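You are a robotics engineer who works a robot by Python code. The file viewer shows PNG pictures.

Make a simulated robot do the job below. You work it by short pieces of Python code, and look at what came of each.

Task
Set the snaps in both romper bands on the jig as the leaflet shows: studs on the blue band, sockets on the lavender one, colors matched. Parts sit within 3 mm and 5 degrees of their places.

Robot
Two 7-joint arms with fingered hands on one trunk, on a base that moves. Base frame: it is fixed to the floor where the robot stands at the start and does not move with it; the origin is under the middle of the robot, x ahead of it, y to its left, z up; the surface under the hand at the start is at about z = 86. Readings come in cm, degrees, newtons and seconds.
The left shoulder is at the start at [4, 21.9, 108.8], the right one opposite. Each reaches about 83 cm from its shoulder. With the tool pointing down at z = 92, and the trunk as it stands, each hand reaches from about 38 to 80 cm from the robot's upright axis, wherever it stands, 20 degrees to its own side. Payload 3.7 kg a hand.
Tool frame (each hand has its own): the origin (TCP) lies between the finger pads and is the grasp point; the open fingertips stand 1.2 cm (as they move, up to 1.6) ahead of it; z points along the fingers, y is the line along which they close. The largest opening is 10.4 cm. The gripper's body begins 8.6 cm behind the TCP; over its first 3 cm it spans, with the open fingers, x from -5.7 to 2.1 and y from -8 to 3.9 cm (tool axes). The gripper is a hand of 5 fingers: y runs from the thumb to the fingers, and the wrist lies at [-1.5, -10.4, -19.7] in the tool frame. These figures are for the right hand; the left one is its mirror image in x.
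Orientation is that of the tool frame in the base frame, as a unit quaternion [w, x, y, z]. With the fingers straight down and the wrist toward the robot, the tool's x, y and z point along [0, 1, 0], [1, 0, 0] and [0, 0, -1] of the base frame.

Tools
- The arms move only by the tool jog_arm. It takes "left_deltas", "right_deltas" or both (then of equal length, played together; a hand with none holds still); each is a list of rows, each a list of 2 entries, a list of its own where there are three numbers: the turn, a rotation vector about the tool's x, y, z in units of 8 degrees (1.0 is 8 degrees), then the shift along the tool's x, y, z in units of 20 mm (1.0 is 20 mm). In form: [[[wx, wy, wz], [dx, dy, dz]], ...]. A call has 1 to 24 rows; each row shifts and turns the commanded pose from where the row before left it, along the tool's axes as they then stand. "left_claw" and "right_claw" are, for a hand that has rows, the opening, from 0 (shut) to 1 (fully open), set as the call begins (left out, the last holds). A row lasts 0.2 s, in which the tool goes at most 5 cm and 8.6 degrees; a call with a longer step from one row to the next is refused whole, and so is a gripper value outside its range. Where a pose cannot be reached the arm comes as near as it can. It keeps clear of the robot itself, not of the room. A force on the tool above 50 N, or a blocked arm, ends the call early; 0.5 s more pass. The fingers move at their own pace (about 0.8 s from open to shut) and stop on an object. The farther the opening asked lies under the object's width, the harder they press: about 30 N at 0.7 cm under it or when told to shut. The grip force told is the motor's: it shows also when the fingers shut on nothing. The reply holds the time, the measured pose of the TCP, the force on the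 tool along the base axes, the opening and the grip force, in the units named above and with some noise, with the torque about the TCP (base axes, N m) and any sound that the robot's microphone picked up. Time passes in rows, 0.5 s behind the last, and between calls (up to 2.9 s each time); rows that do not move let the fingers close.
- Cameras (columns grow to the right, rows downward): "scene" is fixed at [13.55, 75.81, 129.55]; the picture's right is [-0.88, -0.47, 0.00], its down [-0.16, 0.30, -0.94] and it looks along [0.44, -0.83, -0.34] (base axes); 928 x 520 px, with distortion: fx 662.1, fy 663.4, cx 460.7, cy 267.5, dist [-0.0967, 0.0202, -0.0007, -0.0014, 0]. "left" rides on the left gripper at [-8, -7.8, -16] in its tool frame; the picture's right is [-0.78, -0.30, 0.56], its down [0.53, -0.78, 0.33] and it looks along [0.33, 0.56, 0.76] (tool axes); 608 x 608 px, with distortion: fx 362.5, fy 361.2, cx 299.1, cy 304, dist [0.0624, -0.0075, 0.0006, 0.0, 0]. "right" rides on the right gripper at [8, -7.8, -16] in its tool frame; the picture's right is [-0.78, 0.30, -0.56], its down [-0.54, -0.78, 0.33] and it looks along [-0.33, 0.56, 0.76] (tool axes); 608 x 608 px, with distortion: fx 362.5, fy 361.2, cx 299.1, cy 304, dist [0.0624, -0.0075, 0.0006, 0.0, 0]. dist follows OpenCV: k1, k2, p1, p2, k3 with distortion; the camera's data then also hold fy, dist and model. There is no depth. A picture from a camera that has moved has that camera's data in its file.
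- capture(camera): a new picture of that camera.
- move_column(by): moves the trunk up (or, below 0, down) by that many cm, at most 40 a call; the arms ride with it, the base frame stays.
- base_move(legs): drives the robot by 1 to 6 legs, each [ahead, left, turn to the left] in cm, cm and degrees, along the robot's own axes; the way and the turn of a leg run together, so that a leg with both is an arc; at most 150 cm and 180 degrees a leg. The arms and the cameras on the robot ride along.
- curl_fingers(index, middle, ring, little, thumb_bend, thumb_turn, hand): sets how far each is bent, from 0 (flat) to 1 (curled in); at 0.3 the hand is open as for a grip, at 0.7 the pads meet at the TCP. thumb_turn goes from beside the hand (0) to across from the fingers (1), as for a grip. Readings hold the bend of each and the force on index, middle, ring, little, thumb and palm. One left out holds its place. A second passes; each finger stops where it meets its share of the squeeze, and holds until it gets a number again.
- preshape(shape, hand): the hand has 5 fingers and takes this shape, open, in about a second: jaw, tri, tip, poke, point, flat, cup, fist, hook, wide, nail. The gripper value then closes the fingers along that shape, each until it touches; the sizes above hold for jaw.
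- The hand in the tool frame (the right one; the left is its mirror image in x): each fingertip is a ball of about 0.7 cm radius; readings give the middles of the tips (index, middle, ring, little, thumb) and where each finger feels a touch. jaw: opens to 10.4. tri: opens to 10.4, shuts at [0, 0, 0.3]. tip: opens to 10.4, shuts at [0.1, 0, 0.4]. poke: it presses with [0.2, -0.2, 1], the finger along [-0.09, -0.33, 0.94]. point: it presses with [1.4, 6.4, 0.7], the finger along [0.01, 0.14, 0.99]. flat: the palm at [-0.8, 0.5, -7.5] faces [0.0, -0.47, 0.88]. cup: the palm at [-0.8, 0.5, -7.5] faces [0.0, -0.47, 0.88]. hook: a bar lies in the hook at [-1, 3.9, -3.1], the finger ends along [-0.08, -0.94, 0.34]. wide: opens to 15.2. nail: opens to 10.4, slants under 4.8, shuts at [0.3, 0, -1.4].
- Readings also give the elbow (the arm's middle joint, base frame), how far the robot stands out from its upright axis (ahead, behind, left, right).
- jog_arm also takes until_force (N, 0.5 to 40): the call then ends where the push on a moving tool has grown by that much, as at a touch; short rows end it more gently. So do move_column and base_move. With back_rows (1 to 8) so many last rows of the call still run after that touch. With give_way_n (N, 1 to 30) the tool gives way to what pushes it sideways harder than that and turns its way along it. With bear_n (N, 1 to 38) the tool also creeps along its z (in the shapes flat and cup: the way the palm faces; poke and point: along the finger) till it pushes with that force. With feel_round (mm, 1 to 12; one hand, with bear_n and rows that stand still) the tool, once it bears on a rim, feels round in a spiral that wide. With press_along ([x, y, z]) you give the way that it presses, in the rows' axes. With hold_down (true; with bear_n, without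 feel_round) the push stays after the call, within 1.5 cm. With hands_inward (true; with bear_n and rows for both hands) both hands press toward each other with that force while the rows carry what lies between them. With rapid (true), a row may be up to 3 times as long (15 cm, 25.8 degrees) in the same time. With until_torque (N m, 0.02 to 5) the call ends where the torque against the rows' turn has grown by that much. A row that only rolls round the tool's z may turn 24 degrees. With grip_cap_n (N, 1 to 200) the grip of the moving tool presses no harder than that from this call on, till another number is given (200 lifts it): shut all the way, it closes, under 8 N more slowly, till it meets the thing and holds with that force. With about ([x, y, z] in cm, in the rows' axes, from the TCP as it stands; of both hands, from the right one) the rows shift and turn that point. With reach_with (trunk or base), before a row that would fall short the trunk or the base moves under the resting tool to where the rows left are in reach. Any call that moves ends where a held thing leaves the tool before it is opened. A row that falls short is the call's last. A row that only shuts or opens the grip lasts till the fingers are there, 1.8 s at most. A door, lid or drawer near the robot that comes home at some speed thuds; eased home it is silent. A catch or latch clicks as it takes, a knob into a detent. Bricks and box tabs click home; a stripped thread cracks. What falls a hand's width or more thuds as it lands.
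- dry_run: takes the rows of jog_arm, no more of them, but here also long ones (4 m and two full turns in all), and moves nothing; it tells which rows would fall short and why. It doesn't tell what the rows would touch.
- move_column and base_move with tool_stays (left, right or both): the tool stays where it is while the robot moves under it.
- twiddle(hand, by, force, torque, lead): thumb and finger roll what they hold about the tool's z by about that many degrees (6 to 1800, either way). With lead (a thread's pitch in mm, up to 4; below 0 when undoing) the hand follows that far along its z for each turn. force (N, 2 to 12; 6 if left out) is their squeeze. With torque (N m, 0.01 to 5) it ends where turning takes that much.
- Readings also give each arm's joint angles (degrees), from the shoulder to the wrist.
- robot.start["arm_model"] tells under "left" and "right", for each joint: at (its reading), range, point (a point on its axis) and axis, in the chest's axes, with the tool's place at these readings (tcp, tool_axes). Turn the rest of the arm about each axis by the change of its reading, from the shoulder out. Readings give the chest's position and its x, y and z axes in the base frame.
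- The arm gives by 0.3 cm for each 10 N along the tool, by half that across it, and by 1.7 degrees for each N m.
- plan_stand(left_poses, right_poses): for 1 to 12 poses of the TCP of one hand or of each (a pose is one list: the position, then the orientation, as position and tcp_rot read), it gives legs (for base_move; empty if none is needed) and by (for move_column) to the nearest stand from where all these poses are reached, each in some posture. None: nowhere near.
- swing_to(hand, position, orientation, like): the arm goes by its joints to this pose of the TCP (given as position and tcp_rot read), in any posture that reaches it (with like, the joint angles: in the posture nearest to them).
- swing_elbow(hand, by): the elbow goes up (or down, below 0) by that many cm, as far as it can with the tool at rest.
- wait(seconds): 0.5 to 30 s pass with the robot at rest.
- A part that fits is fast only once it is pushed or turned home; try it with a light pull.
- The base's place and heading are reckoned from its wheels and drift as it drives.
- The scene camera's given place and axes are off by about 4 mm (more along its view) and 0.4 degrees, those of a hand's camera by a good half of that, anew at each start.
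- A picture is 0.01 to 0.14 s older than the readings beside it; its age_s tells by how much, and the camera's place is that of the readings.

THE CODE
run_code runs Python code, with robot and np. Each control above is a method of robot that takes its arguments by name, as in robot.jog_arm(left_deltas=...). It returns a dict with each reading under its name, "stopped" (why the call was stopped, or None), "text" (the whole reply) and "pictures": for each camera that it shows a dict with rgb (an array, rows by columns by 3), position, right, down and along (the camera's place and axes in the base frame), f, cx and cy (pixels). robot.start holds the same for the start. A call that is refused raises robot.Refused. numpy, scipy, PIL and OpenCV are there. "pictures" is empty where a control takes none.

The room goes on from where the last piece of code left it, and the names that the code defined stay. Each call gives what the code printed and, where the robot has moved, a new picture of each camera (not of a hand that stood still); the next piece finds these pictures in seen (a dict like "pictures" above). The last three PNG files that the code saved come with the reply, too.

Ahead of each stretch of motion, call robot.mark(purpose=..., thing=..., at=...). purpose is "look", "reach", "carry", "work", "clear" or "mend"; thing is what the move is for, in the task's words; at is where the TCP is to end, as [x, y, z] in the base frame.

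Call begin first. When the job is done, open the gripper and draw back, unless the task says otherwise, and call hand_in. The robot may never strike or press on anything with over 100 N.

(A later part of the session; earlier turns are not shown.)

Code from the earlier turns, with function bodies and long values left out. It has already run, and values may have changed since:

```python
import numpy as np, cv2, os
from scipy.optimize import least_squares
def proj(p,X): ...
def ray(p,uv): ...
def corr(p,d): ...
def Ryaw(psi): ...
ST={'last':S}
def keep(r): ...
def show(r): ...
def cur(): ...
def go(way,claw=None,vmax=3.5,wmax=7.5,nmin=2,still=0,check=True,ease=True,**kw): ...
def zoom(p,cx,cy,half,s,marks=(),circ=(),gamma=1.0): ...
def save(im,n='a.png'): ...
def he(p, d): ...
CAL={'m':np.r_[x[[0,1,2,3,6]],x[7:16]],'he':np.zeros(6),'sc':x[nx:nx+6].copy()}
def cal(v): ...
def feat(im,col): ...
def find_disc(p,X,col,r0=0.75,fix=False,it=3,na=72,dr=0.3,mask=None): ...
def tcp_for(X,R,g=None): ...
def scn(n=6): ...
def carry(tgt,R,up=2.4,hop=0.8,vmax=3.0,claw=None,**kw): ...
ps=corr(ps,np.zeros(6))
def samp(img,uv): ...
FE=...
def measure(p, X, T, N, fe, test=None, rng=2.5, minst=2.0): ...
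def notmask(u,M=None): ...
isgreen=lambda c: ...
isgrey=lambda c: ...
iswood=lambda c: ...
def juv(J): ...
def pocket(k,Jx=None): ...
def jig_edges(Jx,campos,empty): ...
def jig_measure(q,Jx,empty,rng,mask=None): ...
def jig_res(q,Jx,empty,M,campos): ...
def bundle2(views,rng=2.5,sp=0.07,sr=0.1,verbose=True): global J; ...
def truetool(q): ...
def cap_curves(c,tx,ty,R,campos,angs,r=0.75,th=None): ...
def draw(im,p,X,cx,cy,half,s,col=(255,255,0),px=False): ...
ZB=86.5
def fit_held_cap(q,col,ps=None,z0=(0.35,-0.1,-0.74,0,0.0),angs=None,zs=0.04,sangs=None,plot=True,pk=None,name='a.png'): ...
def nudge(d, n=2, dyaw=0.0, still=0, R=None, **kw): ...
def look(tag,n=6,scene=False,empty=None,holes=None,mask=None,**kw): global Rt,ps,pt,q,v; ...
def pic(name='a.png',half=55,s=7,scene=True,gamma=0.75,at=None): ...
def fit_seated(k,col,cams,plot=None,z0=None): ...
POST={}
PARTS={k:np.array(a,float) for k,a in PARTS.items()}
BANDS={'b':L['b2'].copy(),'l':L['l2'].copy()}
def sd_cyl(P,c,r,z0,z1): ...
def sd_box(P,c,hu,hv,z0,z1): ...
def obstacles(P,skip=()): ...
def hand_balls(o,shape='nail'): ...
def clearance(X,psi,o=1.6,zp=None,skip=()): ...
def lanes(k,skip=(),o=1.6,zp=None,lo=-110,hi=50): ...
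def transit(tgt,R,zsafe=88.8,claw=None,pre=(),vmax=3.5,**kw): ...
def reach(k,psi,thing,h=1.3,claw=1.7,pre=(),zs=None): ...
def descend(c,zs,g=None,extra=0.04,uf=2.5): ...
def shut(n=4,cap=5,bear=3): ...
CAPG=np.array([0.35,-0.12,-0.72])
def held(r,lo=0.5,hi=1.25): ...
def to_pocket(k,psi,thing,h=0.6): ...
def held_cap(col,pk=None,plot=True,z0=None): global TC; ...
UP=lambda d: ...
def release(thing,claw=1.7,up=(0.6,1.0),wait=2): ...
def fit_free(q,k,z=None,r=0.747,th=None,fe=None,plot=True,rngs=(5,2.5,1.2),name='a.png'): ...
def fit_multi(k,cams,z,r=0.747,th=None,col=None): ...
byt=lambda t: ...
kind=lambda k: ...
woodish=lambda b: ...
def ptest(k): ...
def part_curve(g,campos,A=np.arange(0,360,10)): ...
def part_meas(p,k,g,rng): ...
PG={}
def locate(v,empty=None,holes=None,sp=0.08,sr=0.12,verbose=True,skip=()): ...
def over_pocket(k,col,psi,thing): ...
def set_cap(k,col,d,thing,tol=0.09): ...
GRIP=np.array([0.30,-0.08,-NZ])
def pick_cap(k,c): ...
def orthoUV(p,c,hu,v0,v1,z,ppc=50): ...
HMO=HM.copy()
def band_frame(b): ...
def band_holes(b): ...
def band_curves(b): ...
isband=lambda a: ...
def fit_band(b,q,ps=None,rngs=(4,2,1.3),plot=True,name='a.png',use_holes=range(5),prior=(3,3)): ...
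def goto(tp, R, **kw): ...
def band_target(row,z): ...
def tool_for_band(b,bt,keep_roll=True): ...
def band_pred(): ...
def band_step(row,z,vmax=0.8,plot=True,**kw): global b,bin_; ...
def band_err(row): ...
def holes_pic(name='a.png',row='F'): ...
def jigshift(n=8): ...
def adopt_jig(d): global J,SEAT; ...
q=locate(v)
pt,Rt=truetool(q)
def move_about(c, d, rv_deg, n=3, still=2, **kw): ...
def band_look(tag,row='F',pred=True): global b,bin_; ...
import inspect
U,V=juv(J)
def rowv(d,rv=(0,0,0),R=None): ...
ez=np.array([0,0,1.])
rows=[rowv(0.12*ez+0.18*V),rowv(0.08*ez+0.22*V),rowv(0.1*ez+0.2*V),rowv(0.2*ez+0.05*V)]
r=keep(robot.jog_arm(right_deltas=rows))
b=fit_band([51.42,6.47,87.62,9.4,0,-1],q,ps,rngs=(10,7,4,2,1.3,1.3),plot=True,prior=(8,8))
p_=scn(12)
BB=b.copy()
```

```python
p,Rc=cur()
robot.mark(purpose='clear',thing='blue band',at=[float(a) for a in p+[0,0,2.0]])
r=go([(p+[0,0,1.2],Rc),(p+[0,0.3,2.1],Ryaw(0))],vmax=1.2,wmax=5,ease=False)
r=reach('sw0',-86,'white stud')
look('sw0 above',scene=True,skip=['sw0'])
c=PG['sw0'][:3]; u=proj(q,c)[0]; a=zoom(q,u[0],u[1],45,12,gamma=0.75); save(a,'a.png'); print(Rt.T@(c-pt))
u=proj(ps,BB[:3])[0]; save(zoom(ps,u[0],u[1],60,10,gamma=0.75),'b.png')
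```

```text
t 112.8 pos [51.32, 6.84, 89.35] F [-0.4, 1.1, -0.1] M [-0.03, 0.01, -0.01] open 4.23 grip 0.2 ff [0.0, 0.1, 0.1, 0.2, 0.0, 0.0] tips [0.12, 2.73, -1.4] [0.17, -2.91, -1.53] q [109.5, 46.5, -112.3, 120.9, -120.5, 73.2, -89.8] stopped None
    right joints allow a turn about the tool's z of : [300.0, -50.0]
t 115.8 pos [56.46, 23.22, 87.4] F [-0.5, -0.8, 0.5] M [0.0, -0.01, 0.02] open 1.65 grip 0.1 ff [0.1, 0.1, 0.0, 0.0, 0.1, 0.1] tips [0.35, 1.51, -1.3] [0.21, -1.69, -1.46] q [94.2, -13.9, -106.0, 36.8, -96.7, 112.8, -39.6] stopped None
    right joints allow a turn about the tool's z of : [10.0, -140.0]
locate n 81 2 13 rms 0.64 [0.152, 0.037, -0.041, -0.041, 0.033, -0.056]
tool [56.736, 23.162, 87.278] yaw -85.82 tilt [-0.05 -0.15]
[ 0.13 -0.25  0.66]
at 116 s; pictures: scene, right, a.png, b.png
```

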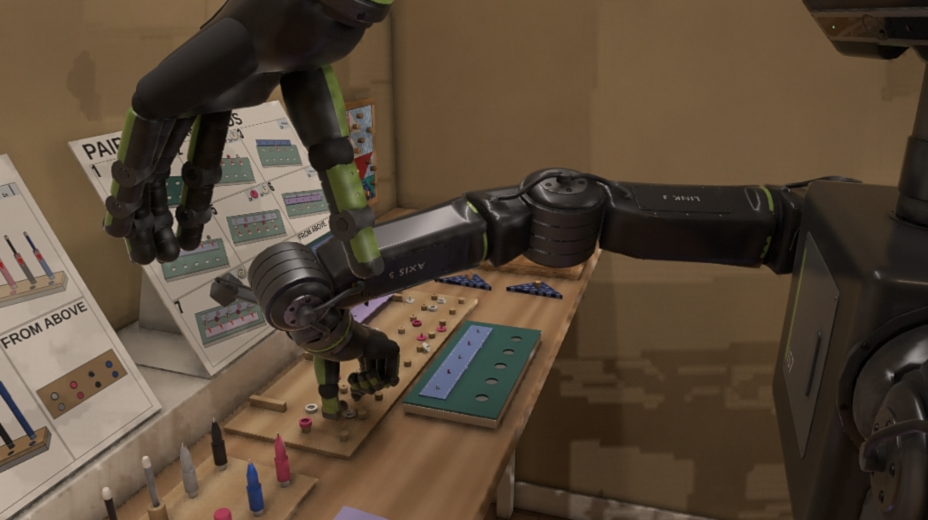

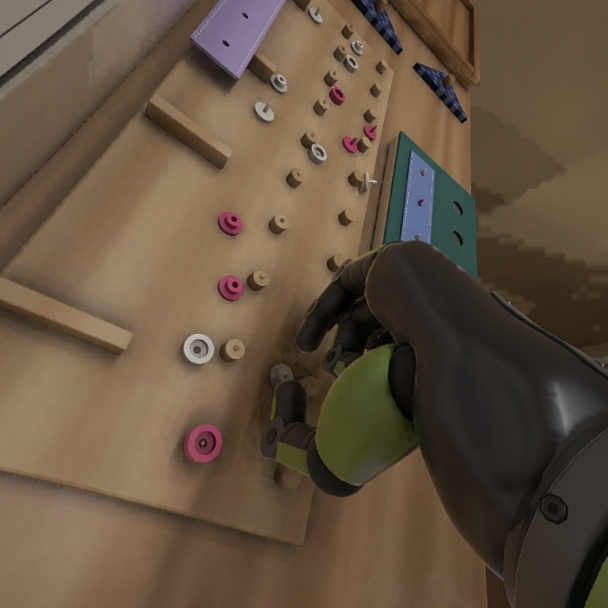

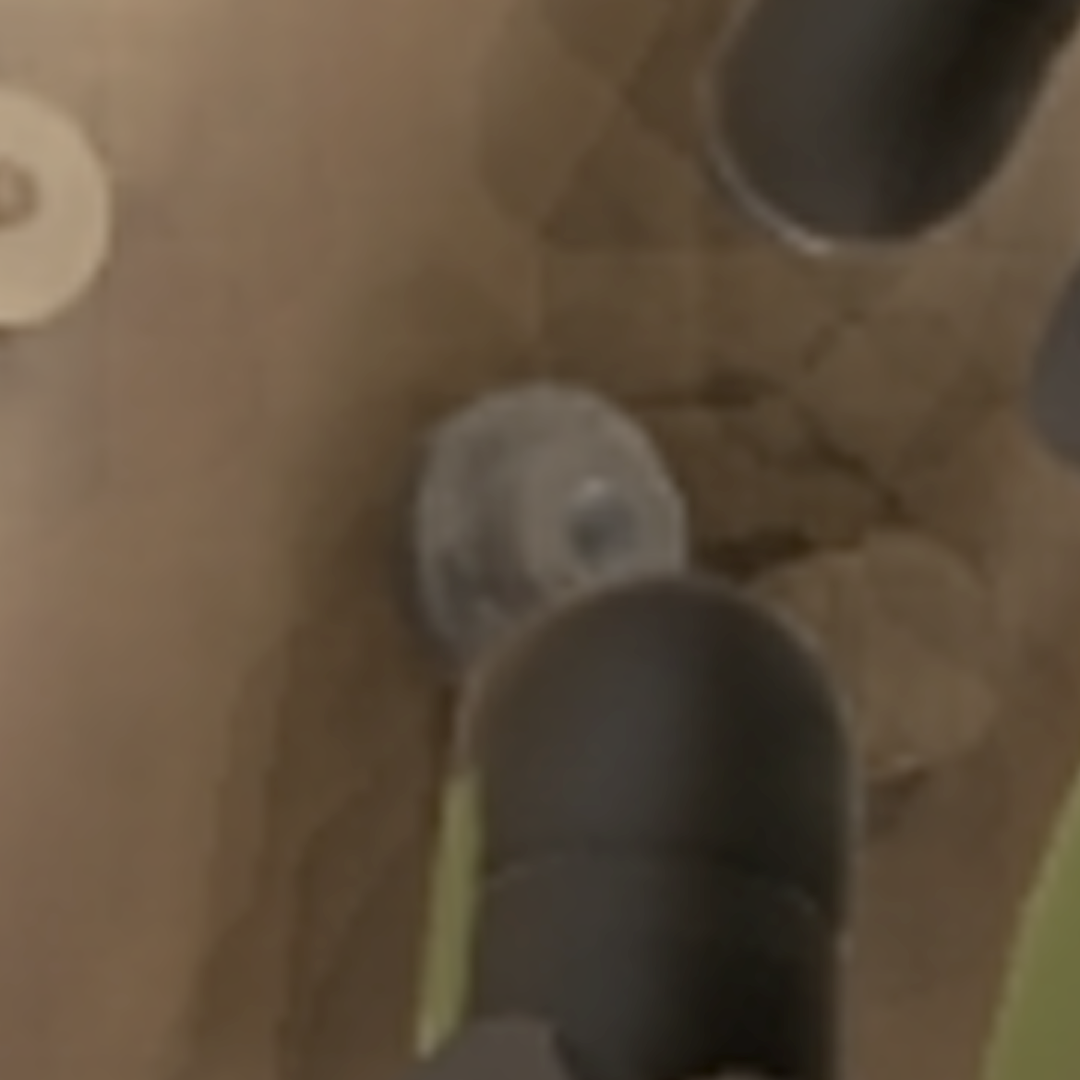

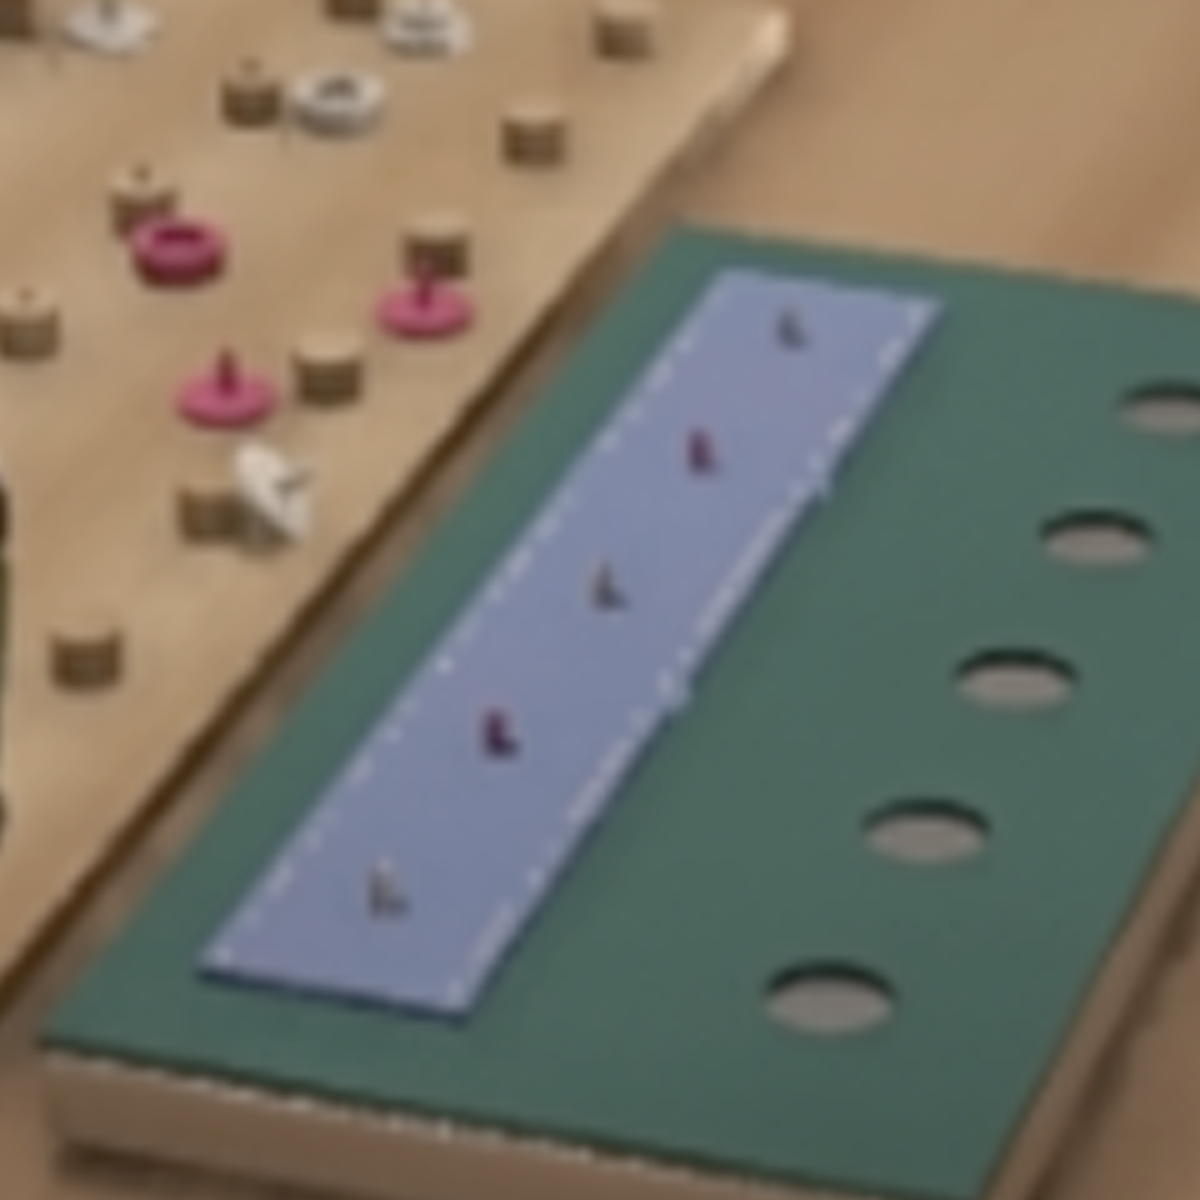

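```python
def camq(tag):
    vv=byt(tag); return corr(he(vv,CAL['he']),vv['d'])
ims=[]
for cam in [q,camq('p2 down'),camq('w3 down')]:
    row=[]
    for k in ['sp0','sp1','kw0','kp1']:
        u=proj(cam,PG[k][:3]+[0,0,0.1])[0]
        try: a=zoom(cam,u[0],u[1],25,7,gamma=0.75)
        except Exception as e: a=np.zeros((350,350,3),np.uint8)
        row.append(a[:350,:350])
    ims.append(np.hstack(row))
save(np.vstack(ims),'a.png')
row=[]
for k in ['sp0','sp1','kw0','kp1','sw0']:
    u=proj(ps,PG[k][:3])[0]; row.append(zoom(ps,u[0],u[1],12,12,gamma=0.75))
save(np.hstack(row),'b.png'); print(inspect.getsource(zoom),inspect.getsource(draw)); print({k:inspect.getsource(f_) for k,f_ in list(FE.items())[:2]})
```

```text
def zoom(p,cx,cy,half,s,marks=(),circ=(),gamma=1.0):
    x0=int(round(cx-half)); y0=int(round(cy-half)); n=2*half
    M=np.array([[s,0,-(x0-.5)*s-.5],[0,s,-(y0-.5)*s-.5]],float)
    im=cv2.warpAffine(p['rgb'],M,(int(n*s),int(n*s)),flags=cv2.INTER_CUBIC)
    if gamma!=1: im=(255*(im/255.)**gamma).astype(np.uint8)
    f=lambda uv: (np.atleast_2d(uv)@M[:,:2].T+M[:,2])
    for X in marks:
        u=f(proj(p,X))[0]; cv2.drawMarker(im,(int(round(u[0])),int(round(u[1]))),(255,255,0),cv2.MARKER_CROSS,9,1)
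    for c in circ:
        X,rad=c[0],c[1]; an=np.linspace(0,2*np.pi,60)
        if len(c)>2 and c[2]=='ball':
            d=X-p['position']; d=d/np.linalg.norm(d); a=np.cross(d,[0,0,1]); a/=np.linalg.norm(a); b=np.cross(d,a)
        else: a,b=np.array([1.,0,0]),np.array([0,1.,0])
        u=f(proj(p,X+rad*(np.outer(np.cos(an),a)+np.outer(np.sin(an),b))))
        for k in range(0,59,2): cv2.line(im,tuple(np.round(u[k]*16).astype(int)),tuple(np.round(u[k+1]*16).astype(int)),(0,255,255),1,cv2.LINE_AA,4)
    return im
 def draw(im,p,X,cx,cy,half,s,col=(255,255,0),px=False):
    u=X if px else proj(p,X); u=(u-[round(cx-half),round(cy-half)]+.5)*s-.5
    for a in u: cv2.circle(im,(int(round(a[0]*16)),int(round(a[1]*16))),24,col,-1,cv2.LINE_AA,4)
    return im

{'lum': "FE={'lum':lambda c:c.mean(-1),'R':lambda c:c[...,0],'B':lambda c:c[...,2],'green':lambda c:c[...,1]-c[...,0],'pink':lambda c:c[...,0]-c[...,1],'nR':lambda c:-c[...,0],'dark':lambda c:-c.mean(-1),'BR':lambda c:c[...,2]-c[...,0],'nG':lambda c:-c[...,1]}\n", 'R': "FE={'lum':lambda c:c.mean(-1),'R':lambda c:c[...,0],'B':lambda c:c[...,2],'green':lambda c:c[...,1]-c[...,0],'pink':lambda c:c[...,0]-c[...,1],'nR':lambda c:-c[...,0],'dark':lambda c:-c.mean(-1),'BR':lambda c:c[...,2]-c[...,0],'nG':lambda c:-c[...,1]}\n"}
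at 116 s; pictures: a.png, b.png
```

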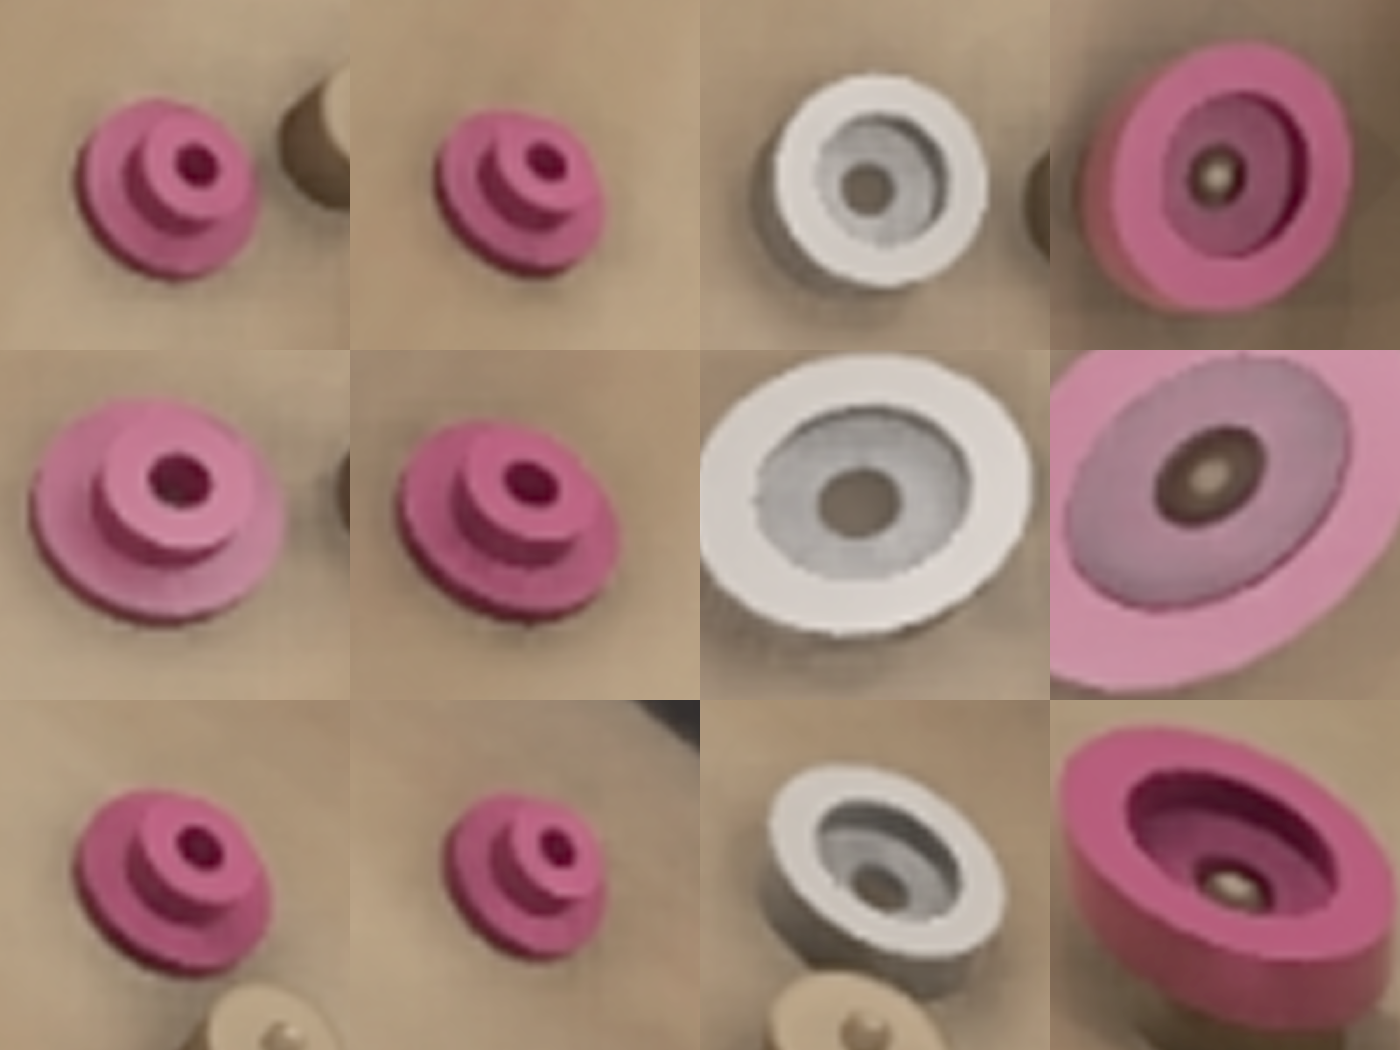

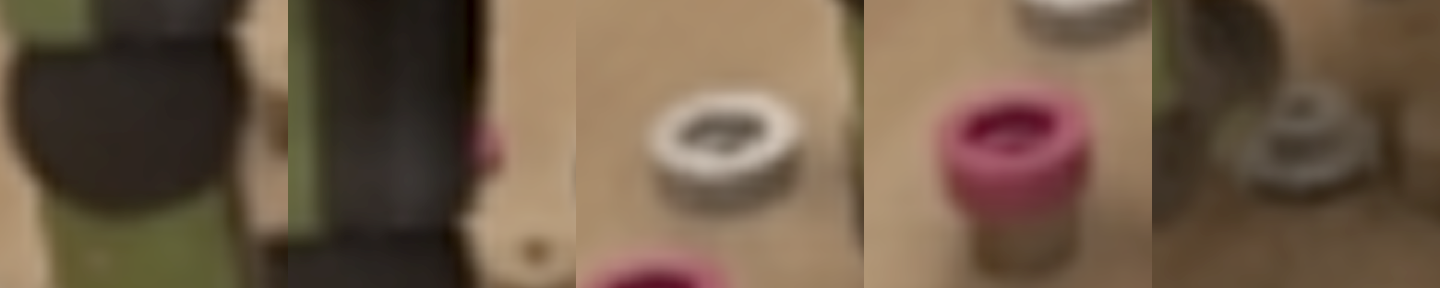

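```python
def circ(c,ax,r,h,A):
    e1=np.cross([0,1.,0],ax); e1/=np.linalg.norm(e1); e2=np.cross(ax,e1); a=np.radians(A)
    N=np.outer(np.cos(a),e1)+np.outer(np.sin(a),e2); return c+h*ax+r*N,np.cross(ax,N),N
def side(c,N,cam):
    d=cam['position']-c; d=d-ez*(d@ez); return N@d/np.linalg.norm(d)
A36=np.arange(0,360,10)
def dimfit(k,cams,curves,x0,z=ZB):
    x=np.r_[PG[k][:2],x0]
    for rng in (2.5,1.5,1.0):
        Ms=[]
        for cam in cams:
            for (ir,ih,fe,lo,hi) in curves:
                c=np.r_[x[:2],z]; X,T,N=circ(c,ez,x[2+ir],x[2+ih],A36); s_=side(c,N,cam)
                m,n,ok=measure(cam,X,T,N,fe,None,rng,3); ok&=(s_>=lo)&(s_<=hi); Ms.append((cam,ir,ih,m,n,ok))
        f=lambda x: np.concatenate([((proj(cam,circ(np.r_[x[:2],z],ez,x[2+ir],x[2+ih],A36)[0])-m)*n).sum(1)[ok] for cam,ir,ih,m,n,ok in Ms])/0.3
        s=least_squares(f,x,loss='soft_l1'); x=s.x
    print(k,np.round(x,3).tolist(),'rms %.2f'%np.sqrt(np.mean(s.fun**2))); return x
cams=[q,camq('p2 down'),camq('w3 down'),camq('p2 above'),camq('w3 above')]
for k in ['sp0','sp1']:
    x=dimfit(k,cams,[(0,1,'R',0.5,1),(0,1,'pink',-0.7,-0.05),(2,3,'R',0.4,1),(4,3,'dark',-1,1)],[0.7,0.2,0.42,0.6,0.18])
for k,z in [('kw0',ZB),('kp1',ZB+0.8)]:
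    x=dimfit(k,cams,[(0,1,'lum' if k=='kw0' else 'pink',-1,1 if k=='kw0' else -0.1),(2,1,'dark',-1,1),(3,4,'dark',-1,1)],[0.75,0.5,0.46,0.19,0.18],z)
```

```text
sp0 [61.757, 20.792, 0.712, 0.294, 0.43, 0.704, 0.173] rms 1.36
sp1 [63.841, 17.272, 0.712, 0.292, 0.428, 0.695, 0.169] rms 1.32
kw0 [61.499, 24.788, 0.718, 0.596, 0.45, 0.181, 0.297] rms 1.26
kp1 [59.324, 28.306, 0.71, 0.579, 0.449, 0.181, 0.275] rms 1.13
at 116 s; pictures: none, as the robot has not moved
```

```python
FE['RB']=lambda c:c[...,0]-c[...,2]; FE['grey']=lambda c:60*c[...,2]/(c[...,0]+5); FE['ngrey']=lambda c:60*c[...,0]/(c[...,2]+5)
DIM={'s':dict(r=0.712,h=0.2,rb=0.43,H=0.61,rh=0.172),'k':dict(r=0.718,h=0.5,rb=0.45,H=0.5,rh=0.181)}
ZB2=86.585
def curves_of(kd,col,bg):
    D=DIM[kd]; out='pink' if col=='p' else {'wood':'grey','blue':'R','lav':'green','dark':'R'}[bg]
    if kd=='s':
        C=[(D['rh'],D['H'],'dark',-1,1,1.0),(D['r'],D['h'],out,-0.55,-0.02,1.0),(D['rb'],D['H'],'R',0.45,1,0.6),(D['r'],D['h'],'R',0.4,1,0.5)]
    else:
        C=[(D['r'],D['h'],out,-1,-0.02,1.0),(D['rb'],D['H'],'dark',-1,1,0.7),(D['r'],D['h'],'R',0.3,1,0.6)]
    return C
def fit_part(cams,kd,col,c0,ax0=ez,bg='wood',sz=0.001,st=0.001,rngs=(4,2,1.2),plot='a.png',hide=None,minst=1.5,verbose=True):
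    # c0: middle of the underside
    C=curves_of(kd,col,bg); x=np.r_[c0,0,0.]; ax0=np.array(ax0,float)
    axof=lambda x: (lambda a:a/np.linalg.norm(a))(ax0+[x[3],x[4],0])
    for rng in rngs:
        Ms=[]
        for cam in cams:
            for (r_,h_,fe,lo,hi,w) in C:
                X,T,N=circ(x[:3],axof(x),r_,h_,A36); s_=side(x[:3],N,cam)
                m,n,ok=measure(cam,X,T,N,fe,None,min(rng,2.5) if r_<0.3 else rng,minst); ok&=(s_>=lo)&(s_<=hi)
                if hide is not None: ok&=~hide(cam,X)
                Ms.append((cam,r_,h_,m,n,ok,w))
        def f(x): return np.concatenate([w*((proj(cam,circ(x[:3],axof(x),r_,h_,A36)[0])-m)*n).sum(1)[ok]/0.3 for cam,r_,h_,m,n,ok,w in Ms]+[[(x[2]-c0[2])/sz],x[3:]/st])
        s=least_squares(f,x,loss='cauchy' if rng<3 else 'soft_l1',x_scale=0.1); x=s.x
    if verbose: print('part',np.round(x[:3],3).tolist(),'axis',np.round(np.degrees(axof(x)[:2]),1).tolist(),'n',[int(a[5].sum()) for a in Ms],'rms %.2f'%np.sqrt(np.mean(s.fun**2)),'in tool',np.round(Rt.T@(x[:3]-pt),3).tolist())
    if plot:
        ims=[]
        for cam in cams:
            hf,sc_=(30,11) if cam['rgb'].shape[1]==608 else (15,22)
            u=proj(cam,x[:3]+0.3*ez)[0]; a=zoom(cam,u[0],u[1],hf,sc_,gamma=0.6)
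            for cm,r_,h_,m,n,ok,w in Ms:
                if cm is cam: draw(a,cam,circ(x[:3],axof(x),r_,h_,A36)[0],u[0],u[1],hf,sc_); draw(a,cam,m[ok],u[0],u[1],hf,sc_,(255,0,0),True)
            ims.append(a)
        save(np.hstack(ims),plot)
    return x[:3],axof(x)
def tipballs(r=None):
    r=ST['last'] if r is None else r; i_,t_=np.array(r['right_fingertips'][0]),np.array(r['right_fingertips'][4])
    B=[(t_+np.array([0,-1,-0.17])*s_,0.82) for s_ in np.arange(0,2.3,0.3)]+[(i_+np.array([0,.92,-0.4])*s_,0.72) for s_ in np.arange(0,1.8,0.3)]
    return [(pt+Rt@a,r_) for a,r_ in B]
def hid(cam,X):
    o=cam['position']; D=X-o; L_=np.linalg.norm(D,axis=1); D=D/L_[:,None]; h=np.zeros(len(X),bool)
    for c_,r_ in tipballs():
        t=np.clip(D@(c_-o),0,L_); h|=np.linalg.norm(o+t[:,None]*D-c_,axis=1)<r_
    return h
c,ax=fit_part([q],'s','w',np.r_[PARTS['sw0'],ZB2],hide=hid)
```

```text
part [56.89, 23.472, 86.585] axis [-0.0, 0.0] n [36, 3, 9, 9] rms 2.01 in tool [0.178, -0.299, 0.692]
at 116 s; pictures: a.png
```

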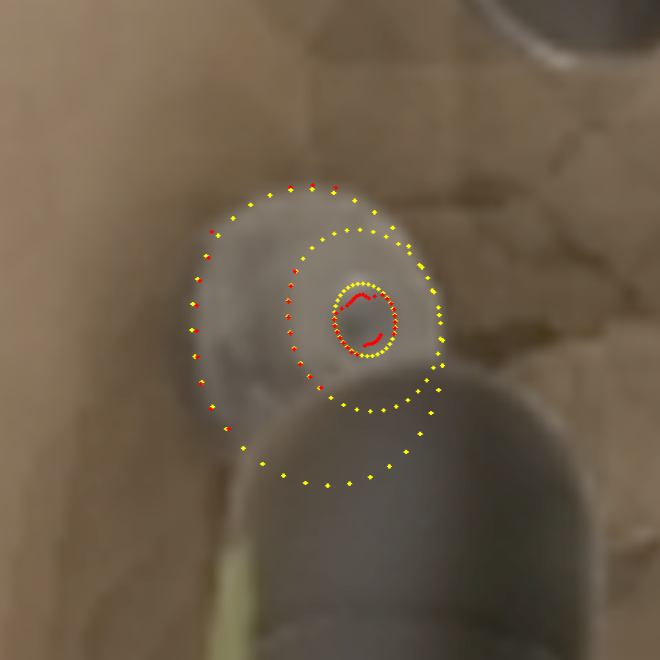

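```python
def curves_of(kd,col,bg):
    D=DIM[kd]; out='pink' if col=='p' else {'wood':'grey','blue':'R','lav':'green','dark':'R'}[bg]
    if kd=='s':
        C=[(D['rh'],D['H'],'dark',-1,1,0.8 if col=='p' else 0.4),(D['r'],D['h'],out,-0.85,-0.02,1.0),(D['rb'],D['H'],'R',0.45,1,0.6),(D['r'],D['h'],'R',0.4,1,0.7)]
    else:
        C=[(D['r'],D['h'],out,-1,-0.02,1.0),(D['rb'],D['H'],'dark',-1,1,0.7),(D['r'],D['h'],'R',0.3,1,0.6)]
    return C
c,ax=fit_part([q],'s','w',c,hide=hid,plot=None)
r=descend(c,ZB+0.04,extra=0.0,uf=3)
look('sw0 down',skip=['sw0'],scene=True); c,ax=fit_part([q],'s','w',c,hide=hid); pic('b.png')
```

```text
part [56.896, 23.457, 86.585] axis [-0.0, 0.0] n [36, 6, 9, 9] rms 0.90 in tool [0.183, -0.284, 0.692]
move [-0.13  0.19 -1.2 ]
t 117.3 pos [56.3, 23.23, 86.2] F [-0.8, 0.8, -0.8] M [-0.03, -0.02, 0.01] open 1.65 grip 0.1 ff [0.1, 0.0, 0.0, 0.0, 0.0, 0.1] tips [0.35, 1.51, -1.3] [0.21, -1.69, -1.46] q [92.9, -14.5, -106.4, 35.8, -97.0, 112.1, -39.2] stopped None
    right joints allow a turn about the tool's z of : [10.0, -140.0]
locate n 100 1 12 rms 0.46 [0.045, 0.081, -0.17, 0.089, -0.057, -0.008]
tool [56.639, 23.302, 86.117] yaw -86.27 tilt [-0.07 -0.2 ]
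part [56.895, 23.462, 86.585] axis [0.0, 0.0] n [36, 9, 10, 8] rms 0.74 in tool [0.265, -0.141, -0.468]
at 117 s; pictures: scene, right, a.png, b.png
```

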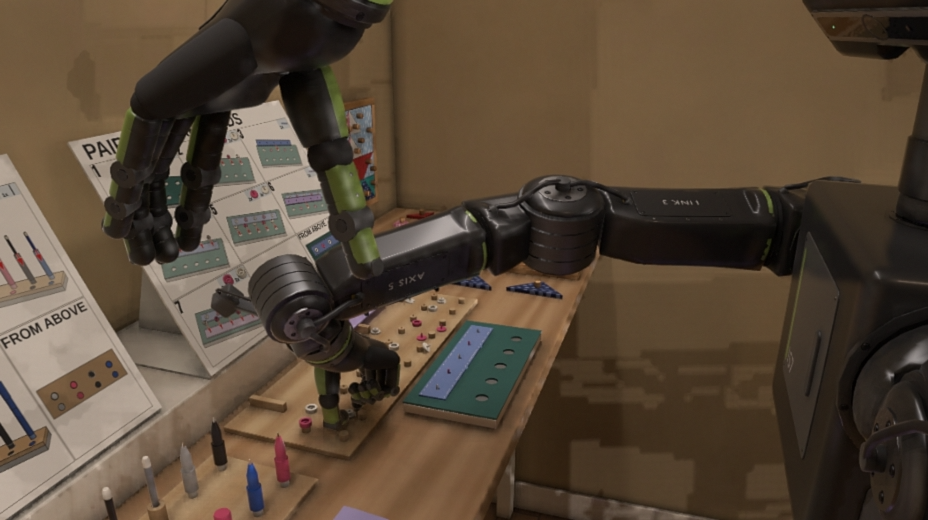

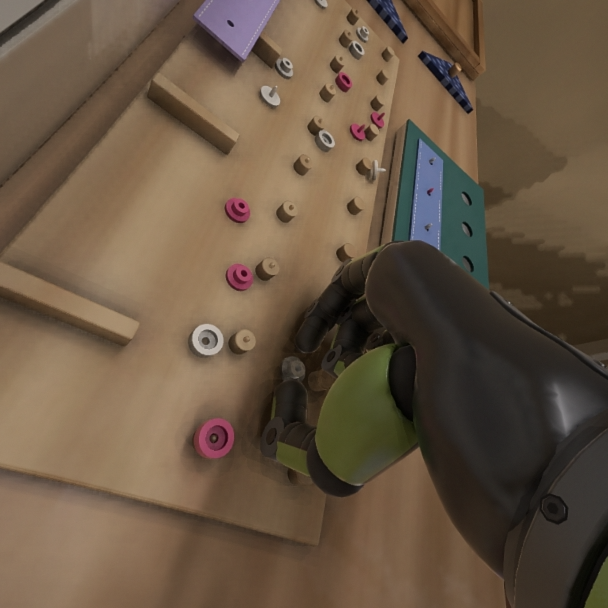

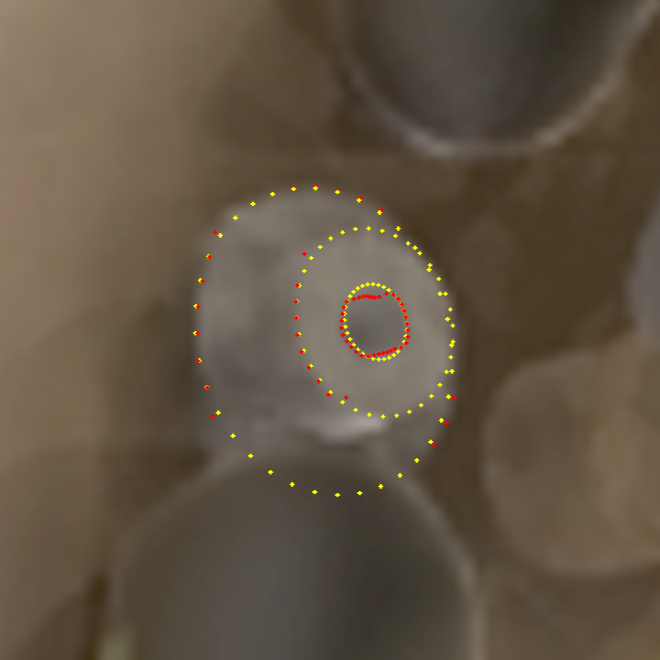

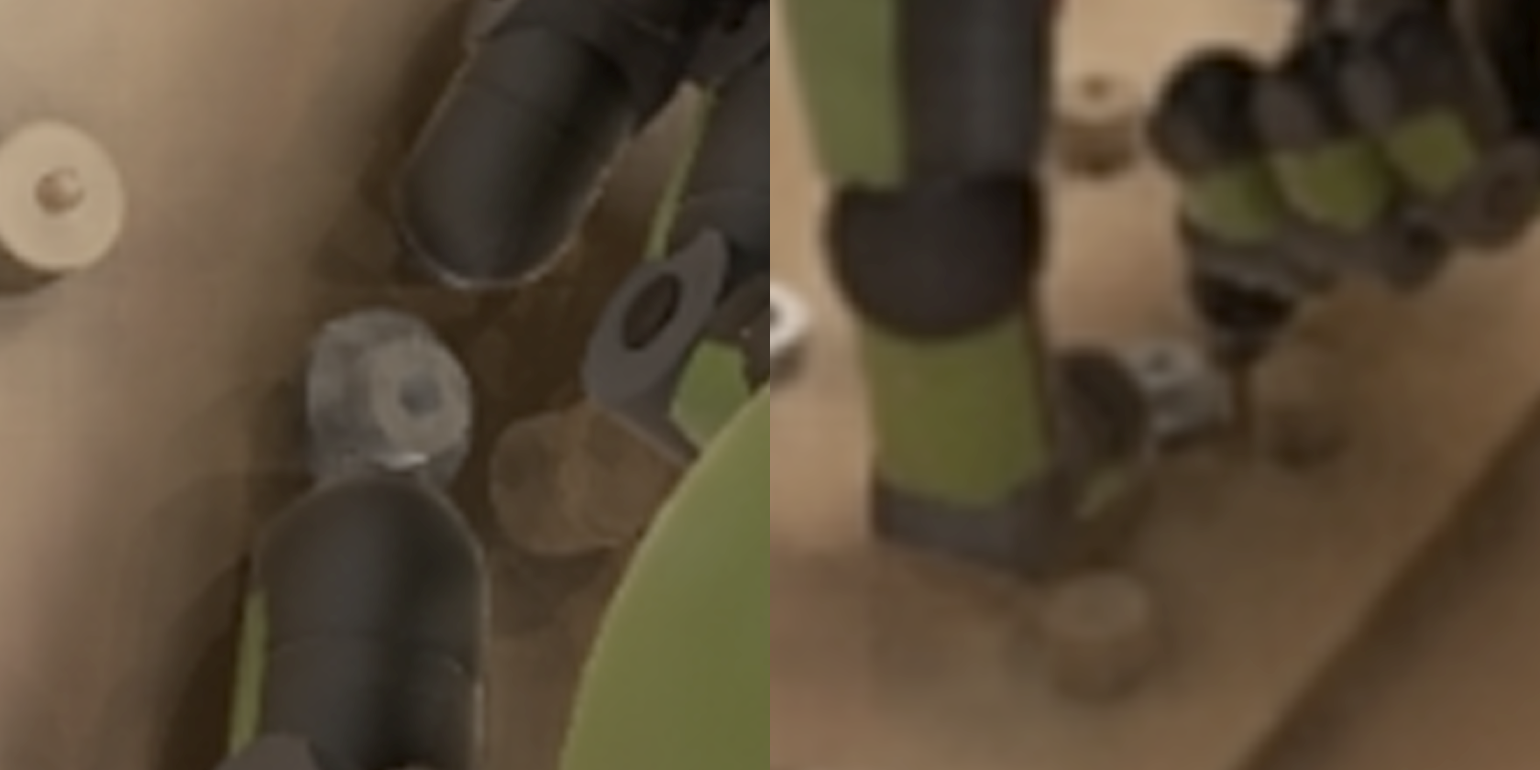

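```python
r=shut(cap=4)
look('sw0 shut',skip=['sw0'],scene=True); c,ax=fit_part([q],'s','w',c+[0,0,0.03],hide=hid,sz=0.03,st=0.1); pic('b.png')
```

```text
t 119.3 pos [56.29, 23.21, 86.16] F [0.9, 0.6, 2.3] M [0.0, -0.01, 0.02] open 0.77 grip 3.6 ff [7.0, 0.1, 0.0, 0.0, 5.9, 0.0] tips [0.27, 1.08, -1.29] [0.32, -1.45, -1.57] q [92.8, -14.4, -106.5, 35.9, -97.0, 112.0, -39.0] stopped None
    right_mean force : [0.59, 0.3, 3.07]
    right_touch : [[0.34, 0.68, -0.72], None, None, None, [0.21, -0.94, -0.82]]
    right joints allow a turn about the tool's z of : [10.0, -140.0]
locate n 104 1 12 rms 0.66 [0.042, 0.08, -0.185, 0.082, -0.051, -0.013]
tool [56.63, 23.28, 86.068] yaw -86.27 tilt [ 0.01 -0.24]
part [57.019, 23.529, 86.614] axis [-2.7, 1.7] n [25, 4, 5, 4] rms 0.94 in tool [0.405, -0.221, -0.547]
at 119 s; pictures: scene, right, a.png, b.png
```

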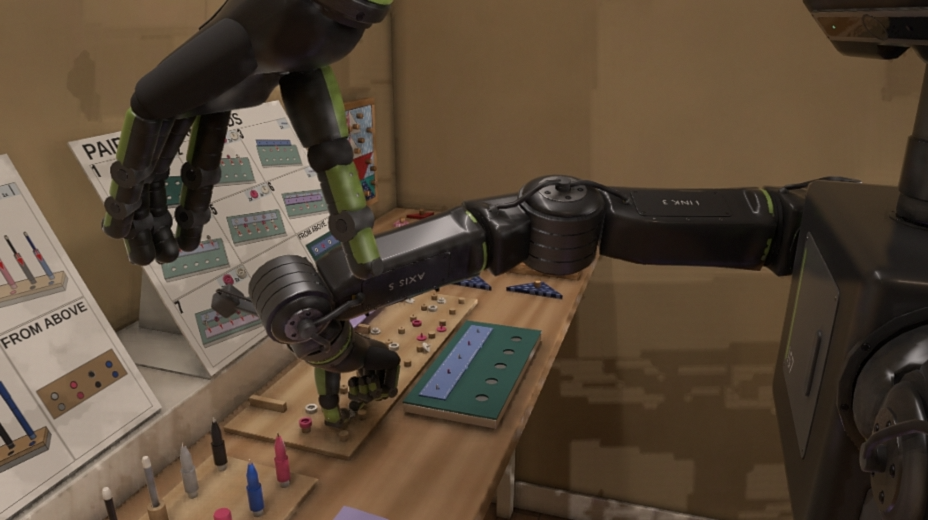

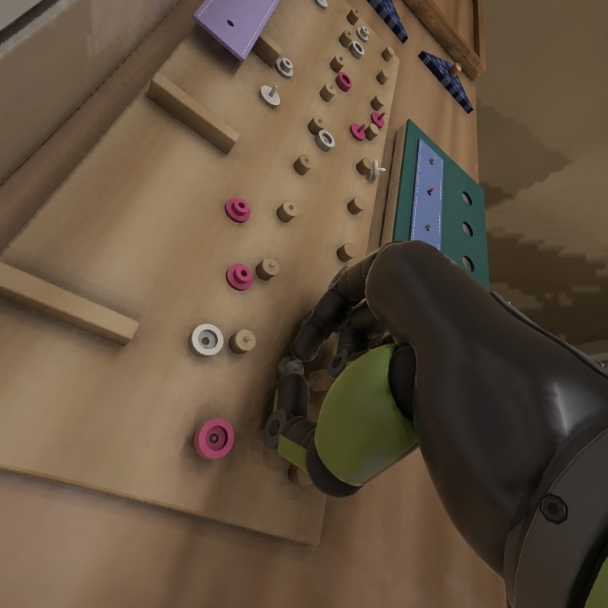

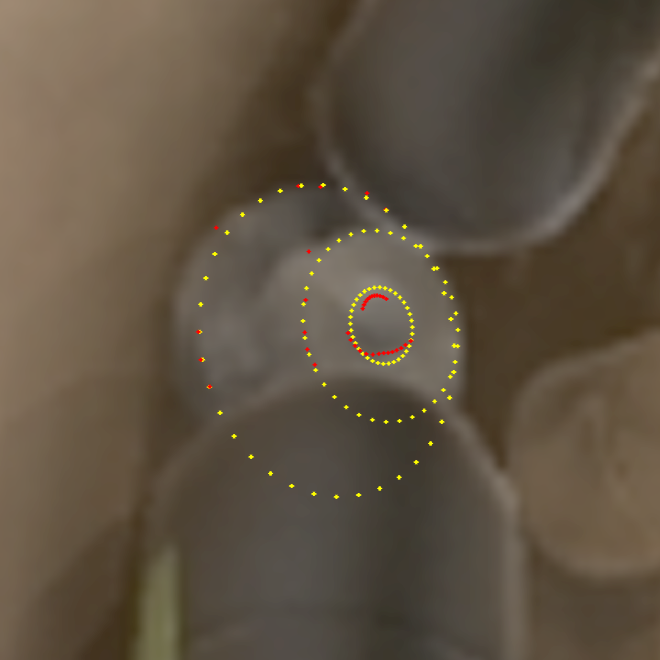

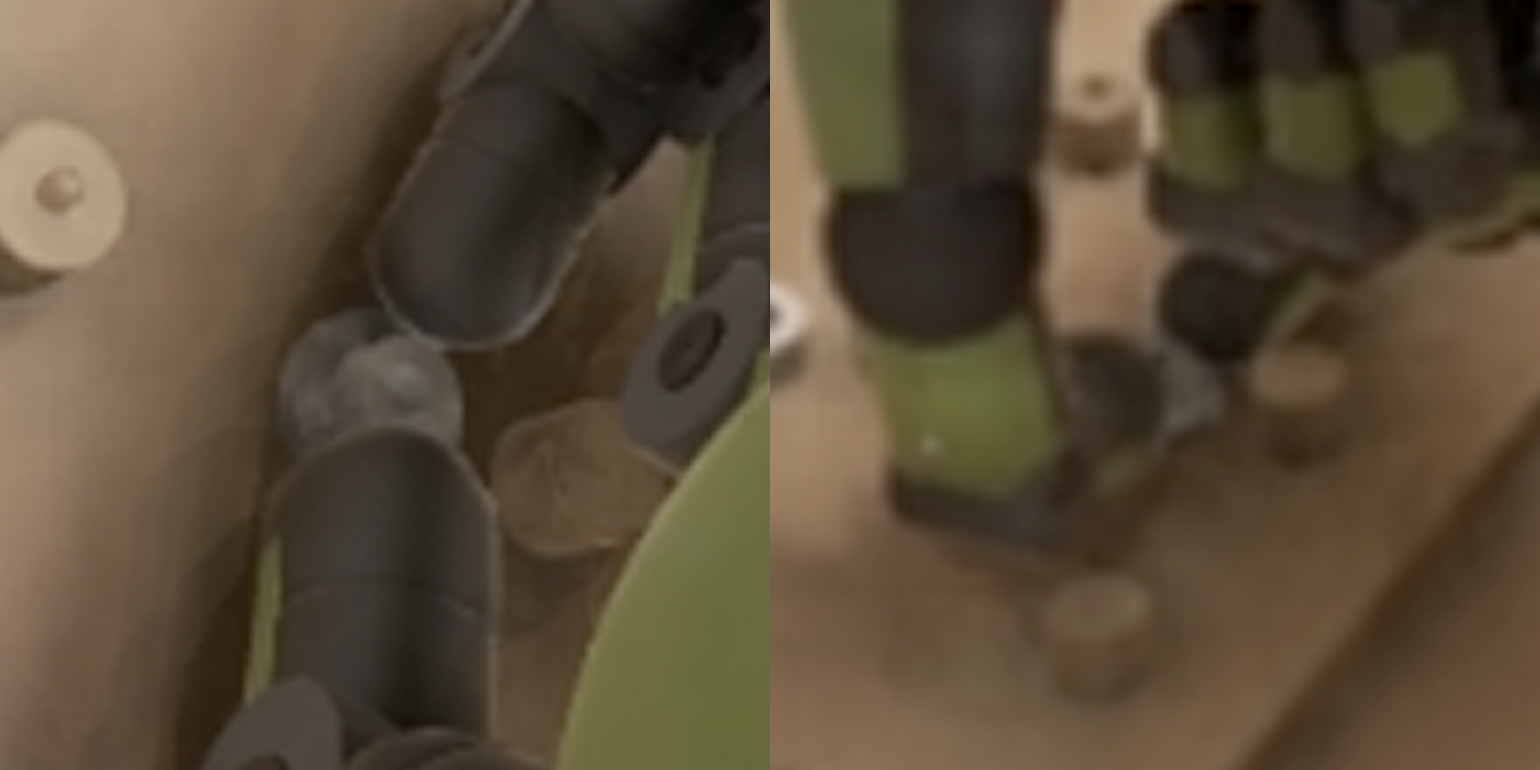

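```python
look('sw0 shut2',n=16,skip=['sw0'],scene=True)
def enh(cam,X,hf=24,sc_=16,lo=None,hi=None):
    u=proj(cam,X)[0]; a=zoom(cam,u[0],u[1],hf,sc_).astype(float); m=a.shape[0]//2; w=int(m*0.6); cen=a[m-w:m+w,m-w:m+w]
    lo=np.percentile(cen,1) if lo is None else lo; hi=np.percentile(cen,99.5) if hi is None else hi
    return np.clip((a-lo)/(hi-lo)*255,0,255).astype(np.uint8),u
a,u=enh(q,c+0.3*ez); b_,u2=enh(ps,c+0.3*ez,16,24); save(np.hstack([a,b_]),'b.png')
c2,ax2=fit_part([q],'s','w',c+Rt@[0.12,0.05,0],ax0=Rt@[-0.25,0,-0.97],hide=hid,sz=0.05,st=0.3,rngs=(3,2,1.2)); print(Rt.T@ax2)
```

```text
locate n 103 1 12 rms 0.59 [0.044, 0.08, -0.181, 0.088, -0.049, -0.015]
tool [56.631, 23.282, 86.071] yaw -86.27 tilt [ 0.01 -0.23]
part [57.026, 23.534, 86.61] axis [-3.4, 1.0] n [24, 5, 6, 5] rms 1.04 in tool [0.41, -0.224, -0.539]
[-0.06 -0.02 -1.  ]
at 119 s; pictures: b.png, a.png
```

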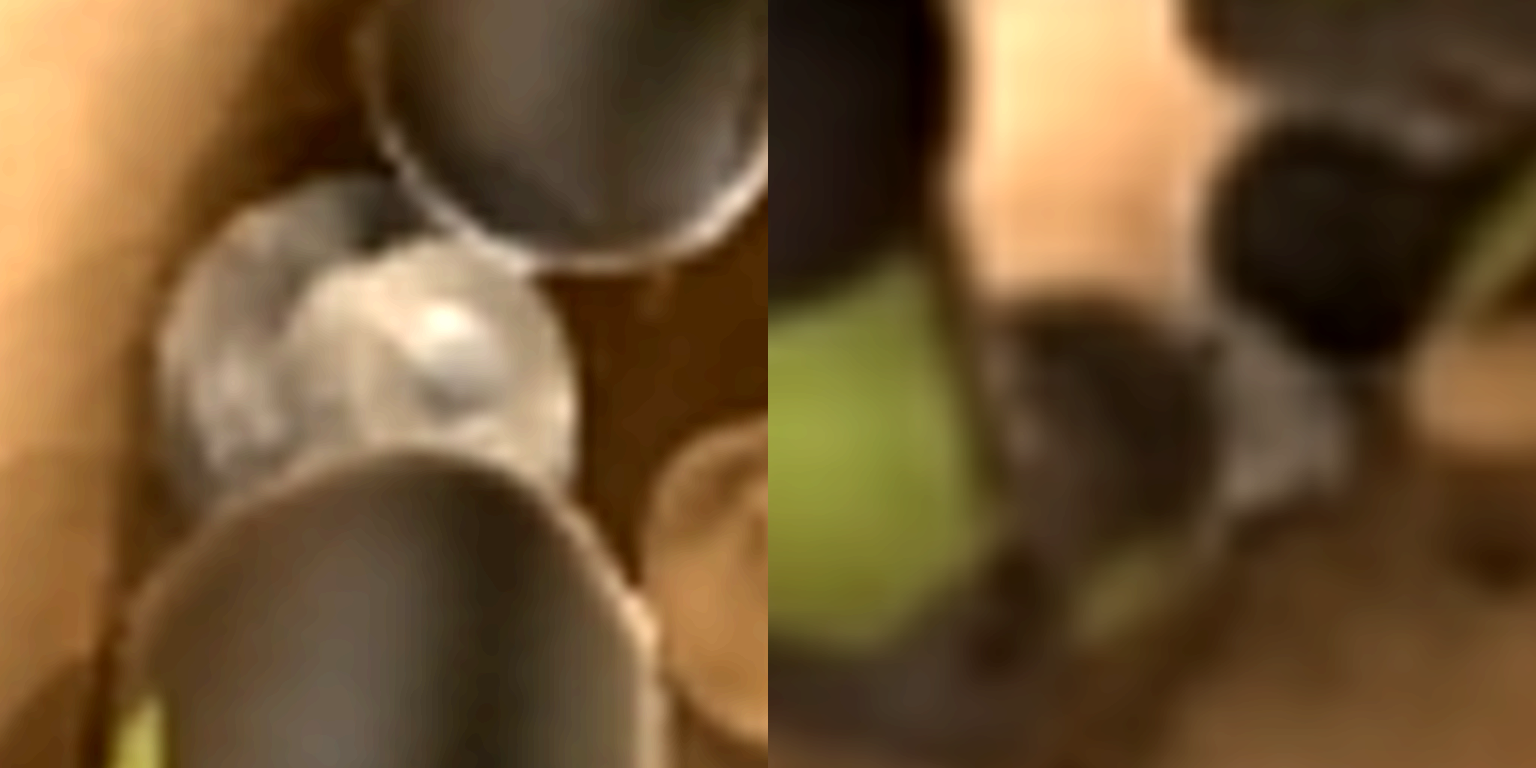

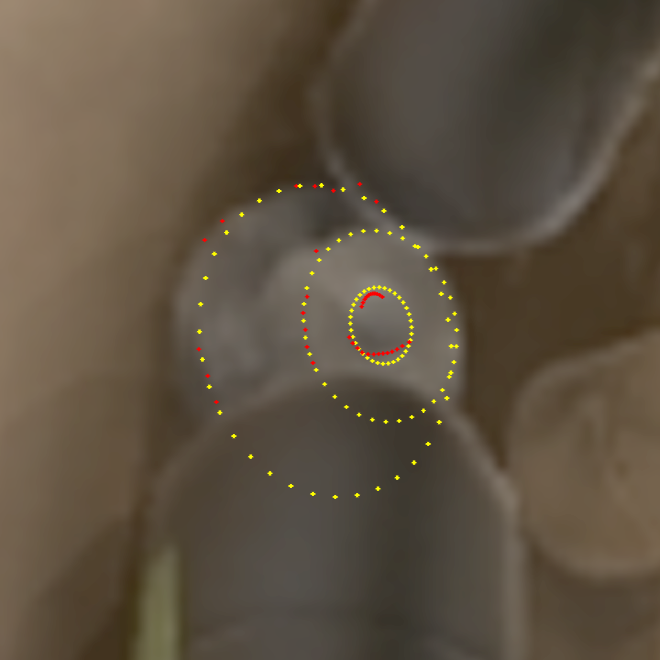

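```python
def raygrid(cam,u0,hf,ss=3):
    g=(np.arange((2*hf+1)*ss)+.5)/ss-.5-hf; x0,y0=int(round(u0[0])),int(round(u0[1]))
    uu,vv=np.meshgrid(x0+g,y0+g); D=ray(cam,np.c_[uu.ravel(),vv.ravel()])
    return D,(x0,y0),len(g)
cm2=camq('m2'); ims=[]
for cam,X in [(cm2,pocket('F0')),(cm2,pocket('F1')),(cm2,pocket('F2')),(camq('F1 done'),pocket('F0')),(camq('F2 done'),pocket('F1')),(camq('F4 done'),pocket('F3'))]:
    u=proj(cam,X+0.4*ez)[0]; ims.append(zoom(cam,u[0],u[1],16,14,gamma=0.7))
save(np.vstack([np.hstack(ims[:3]),np.hstack(ims[3:])]),'a.png')
```

```text
at 119 s; pictures: a.png
```

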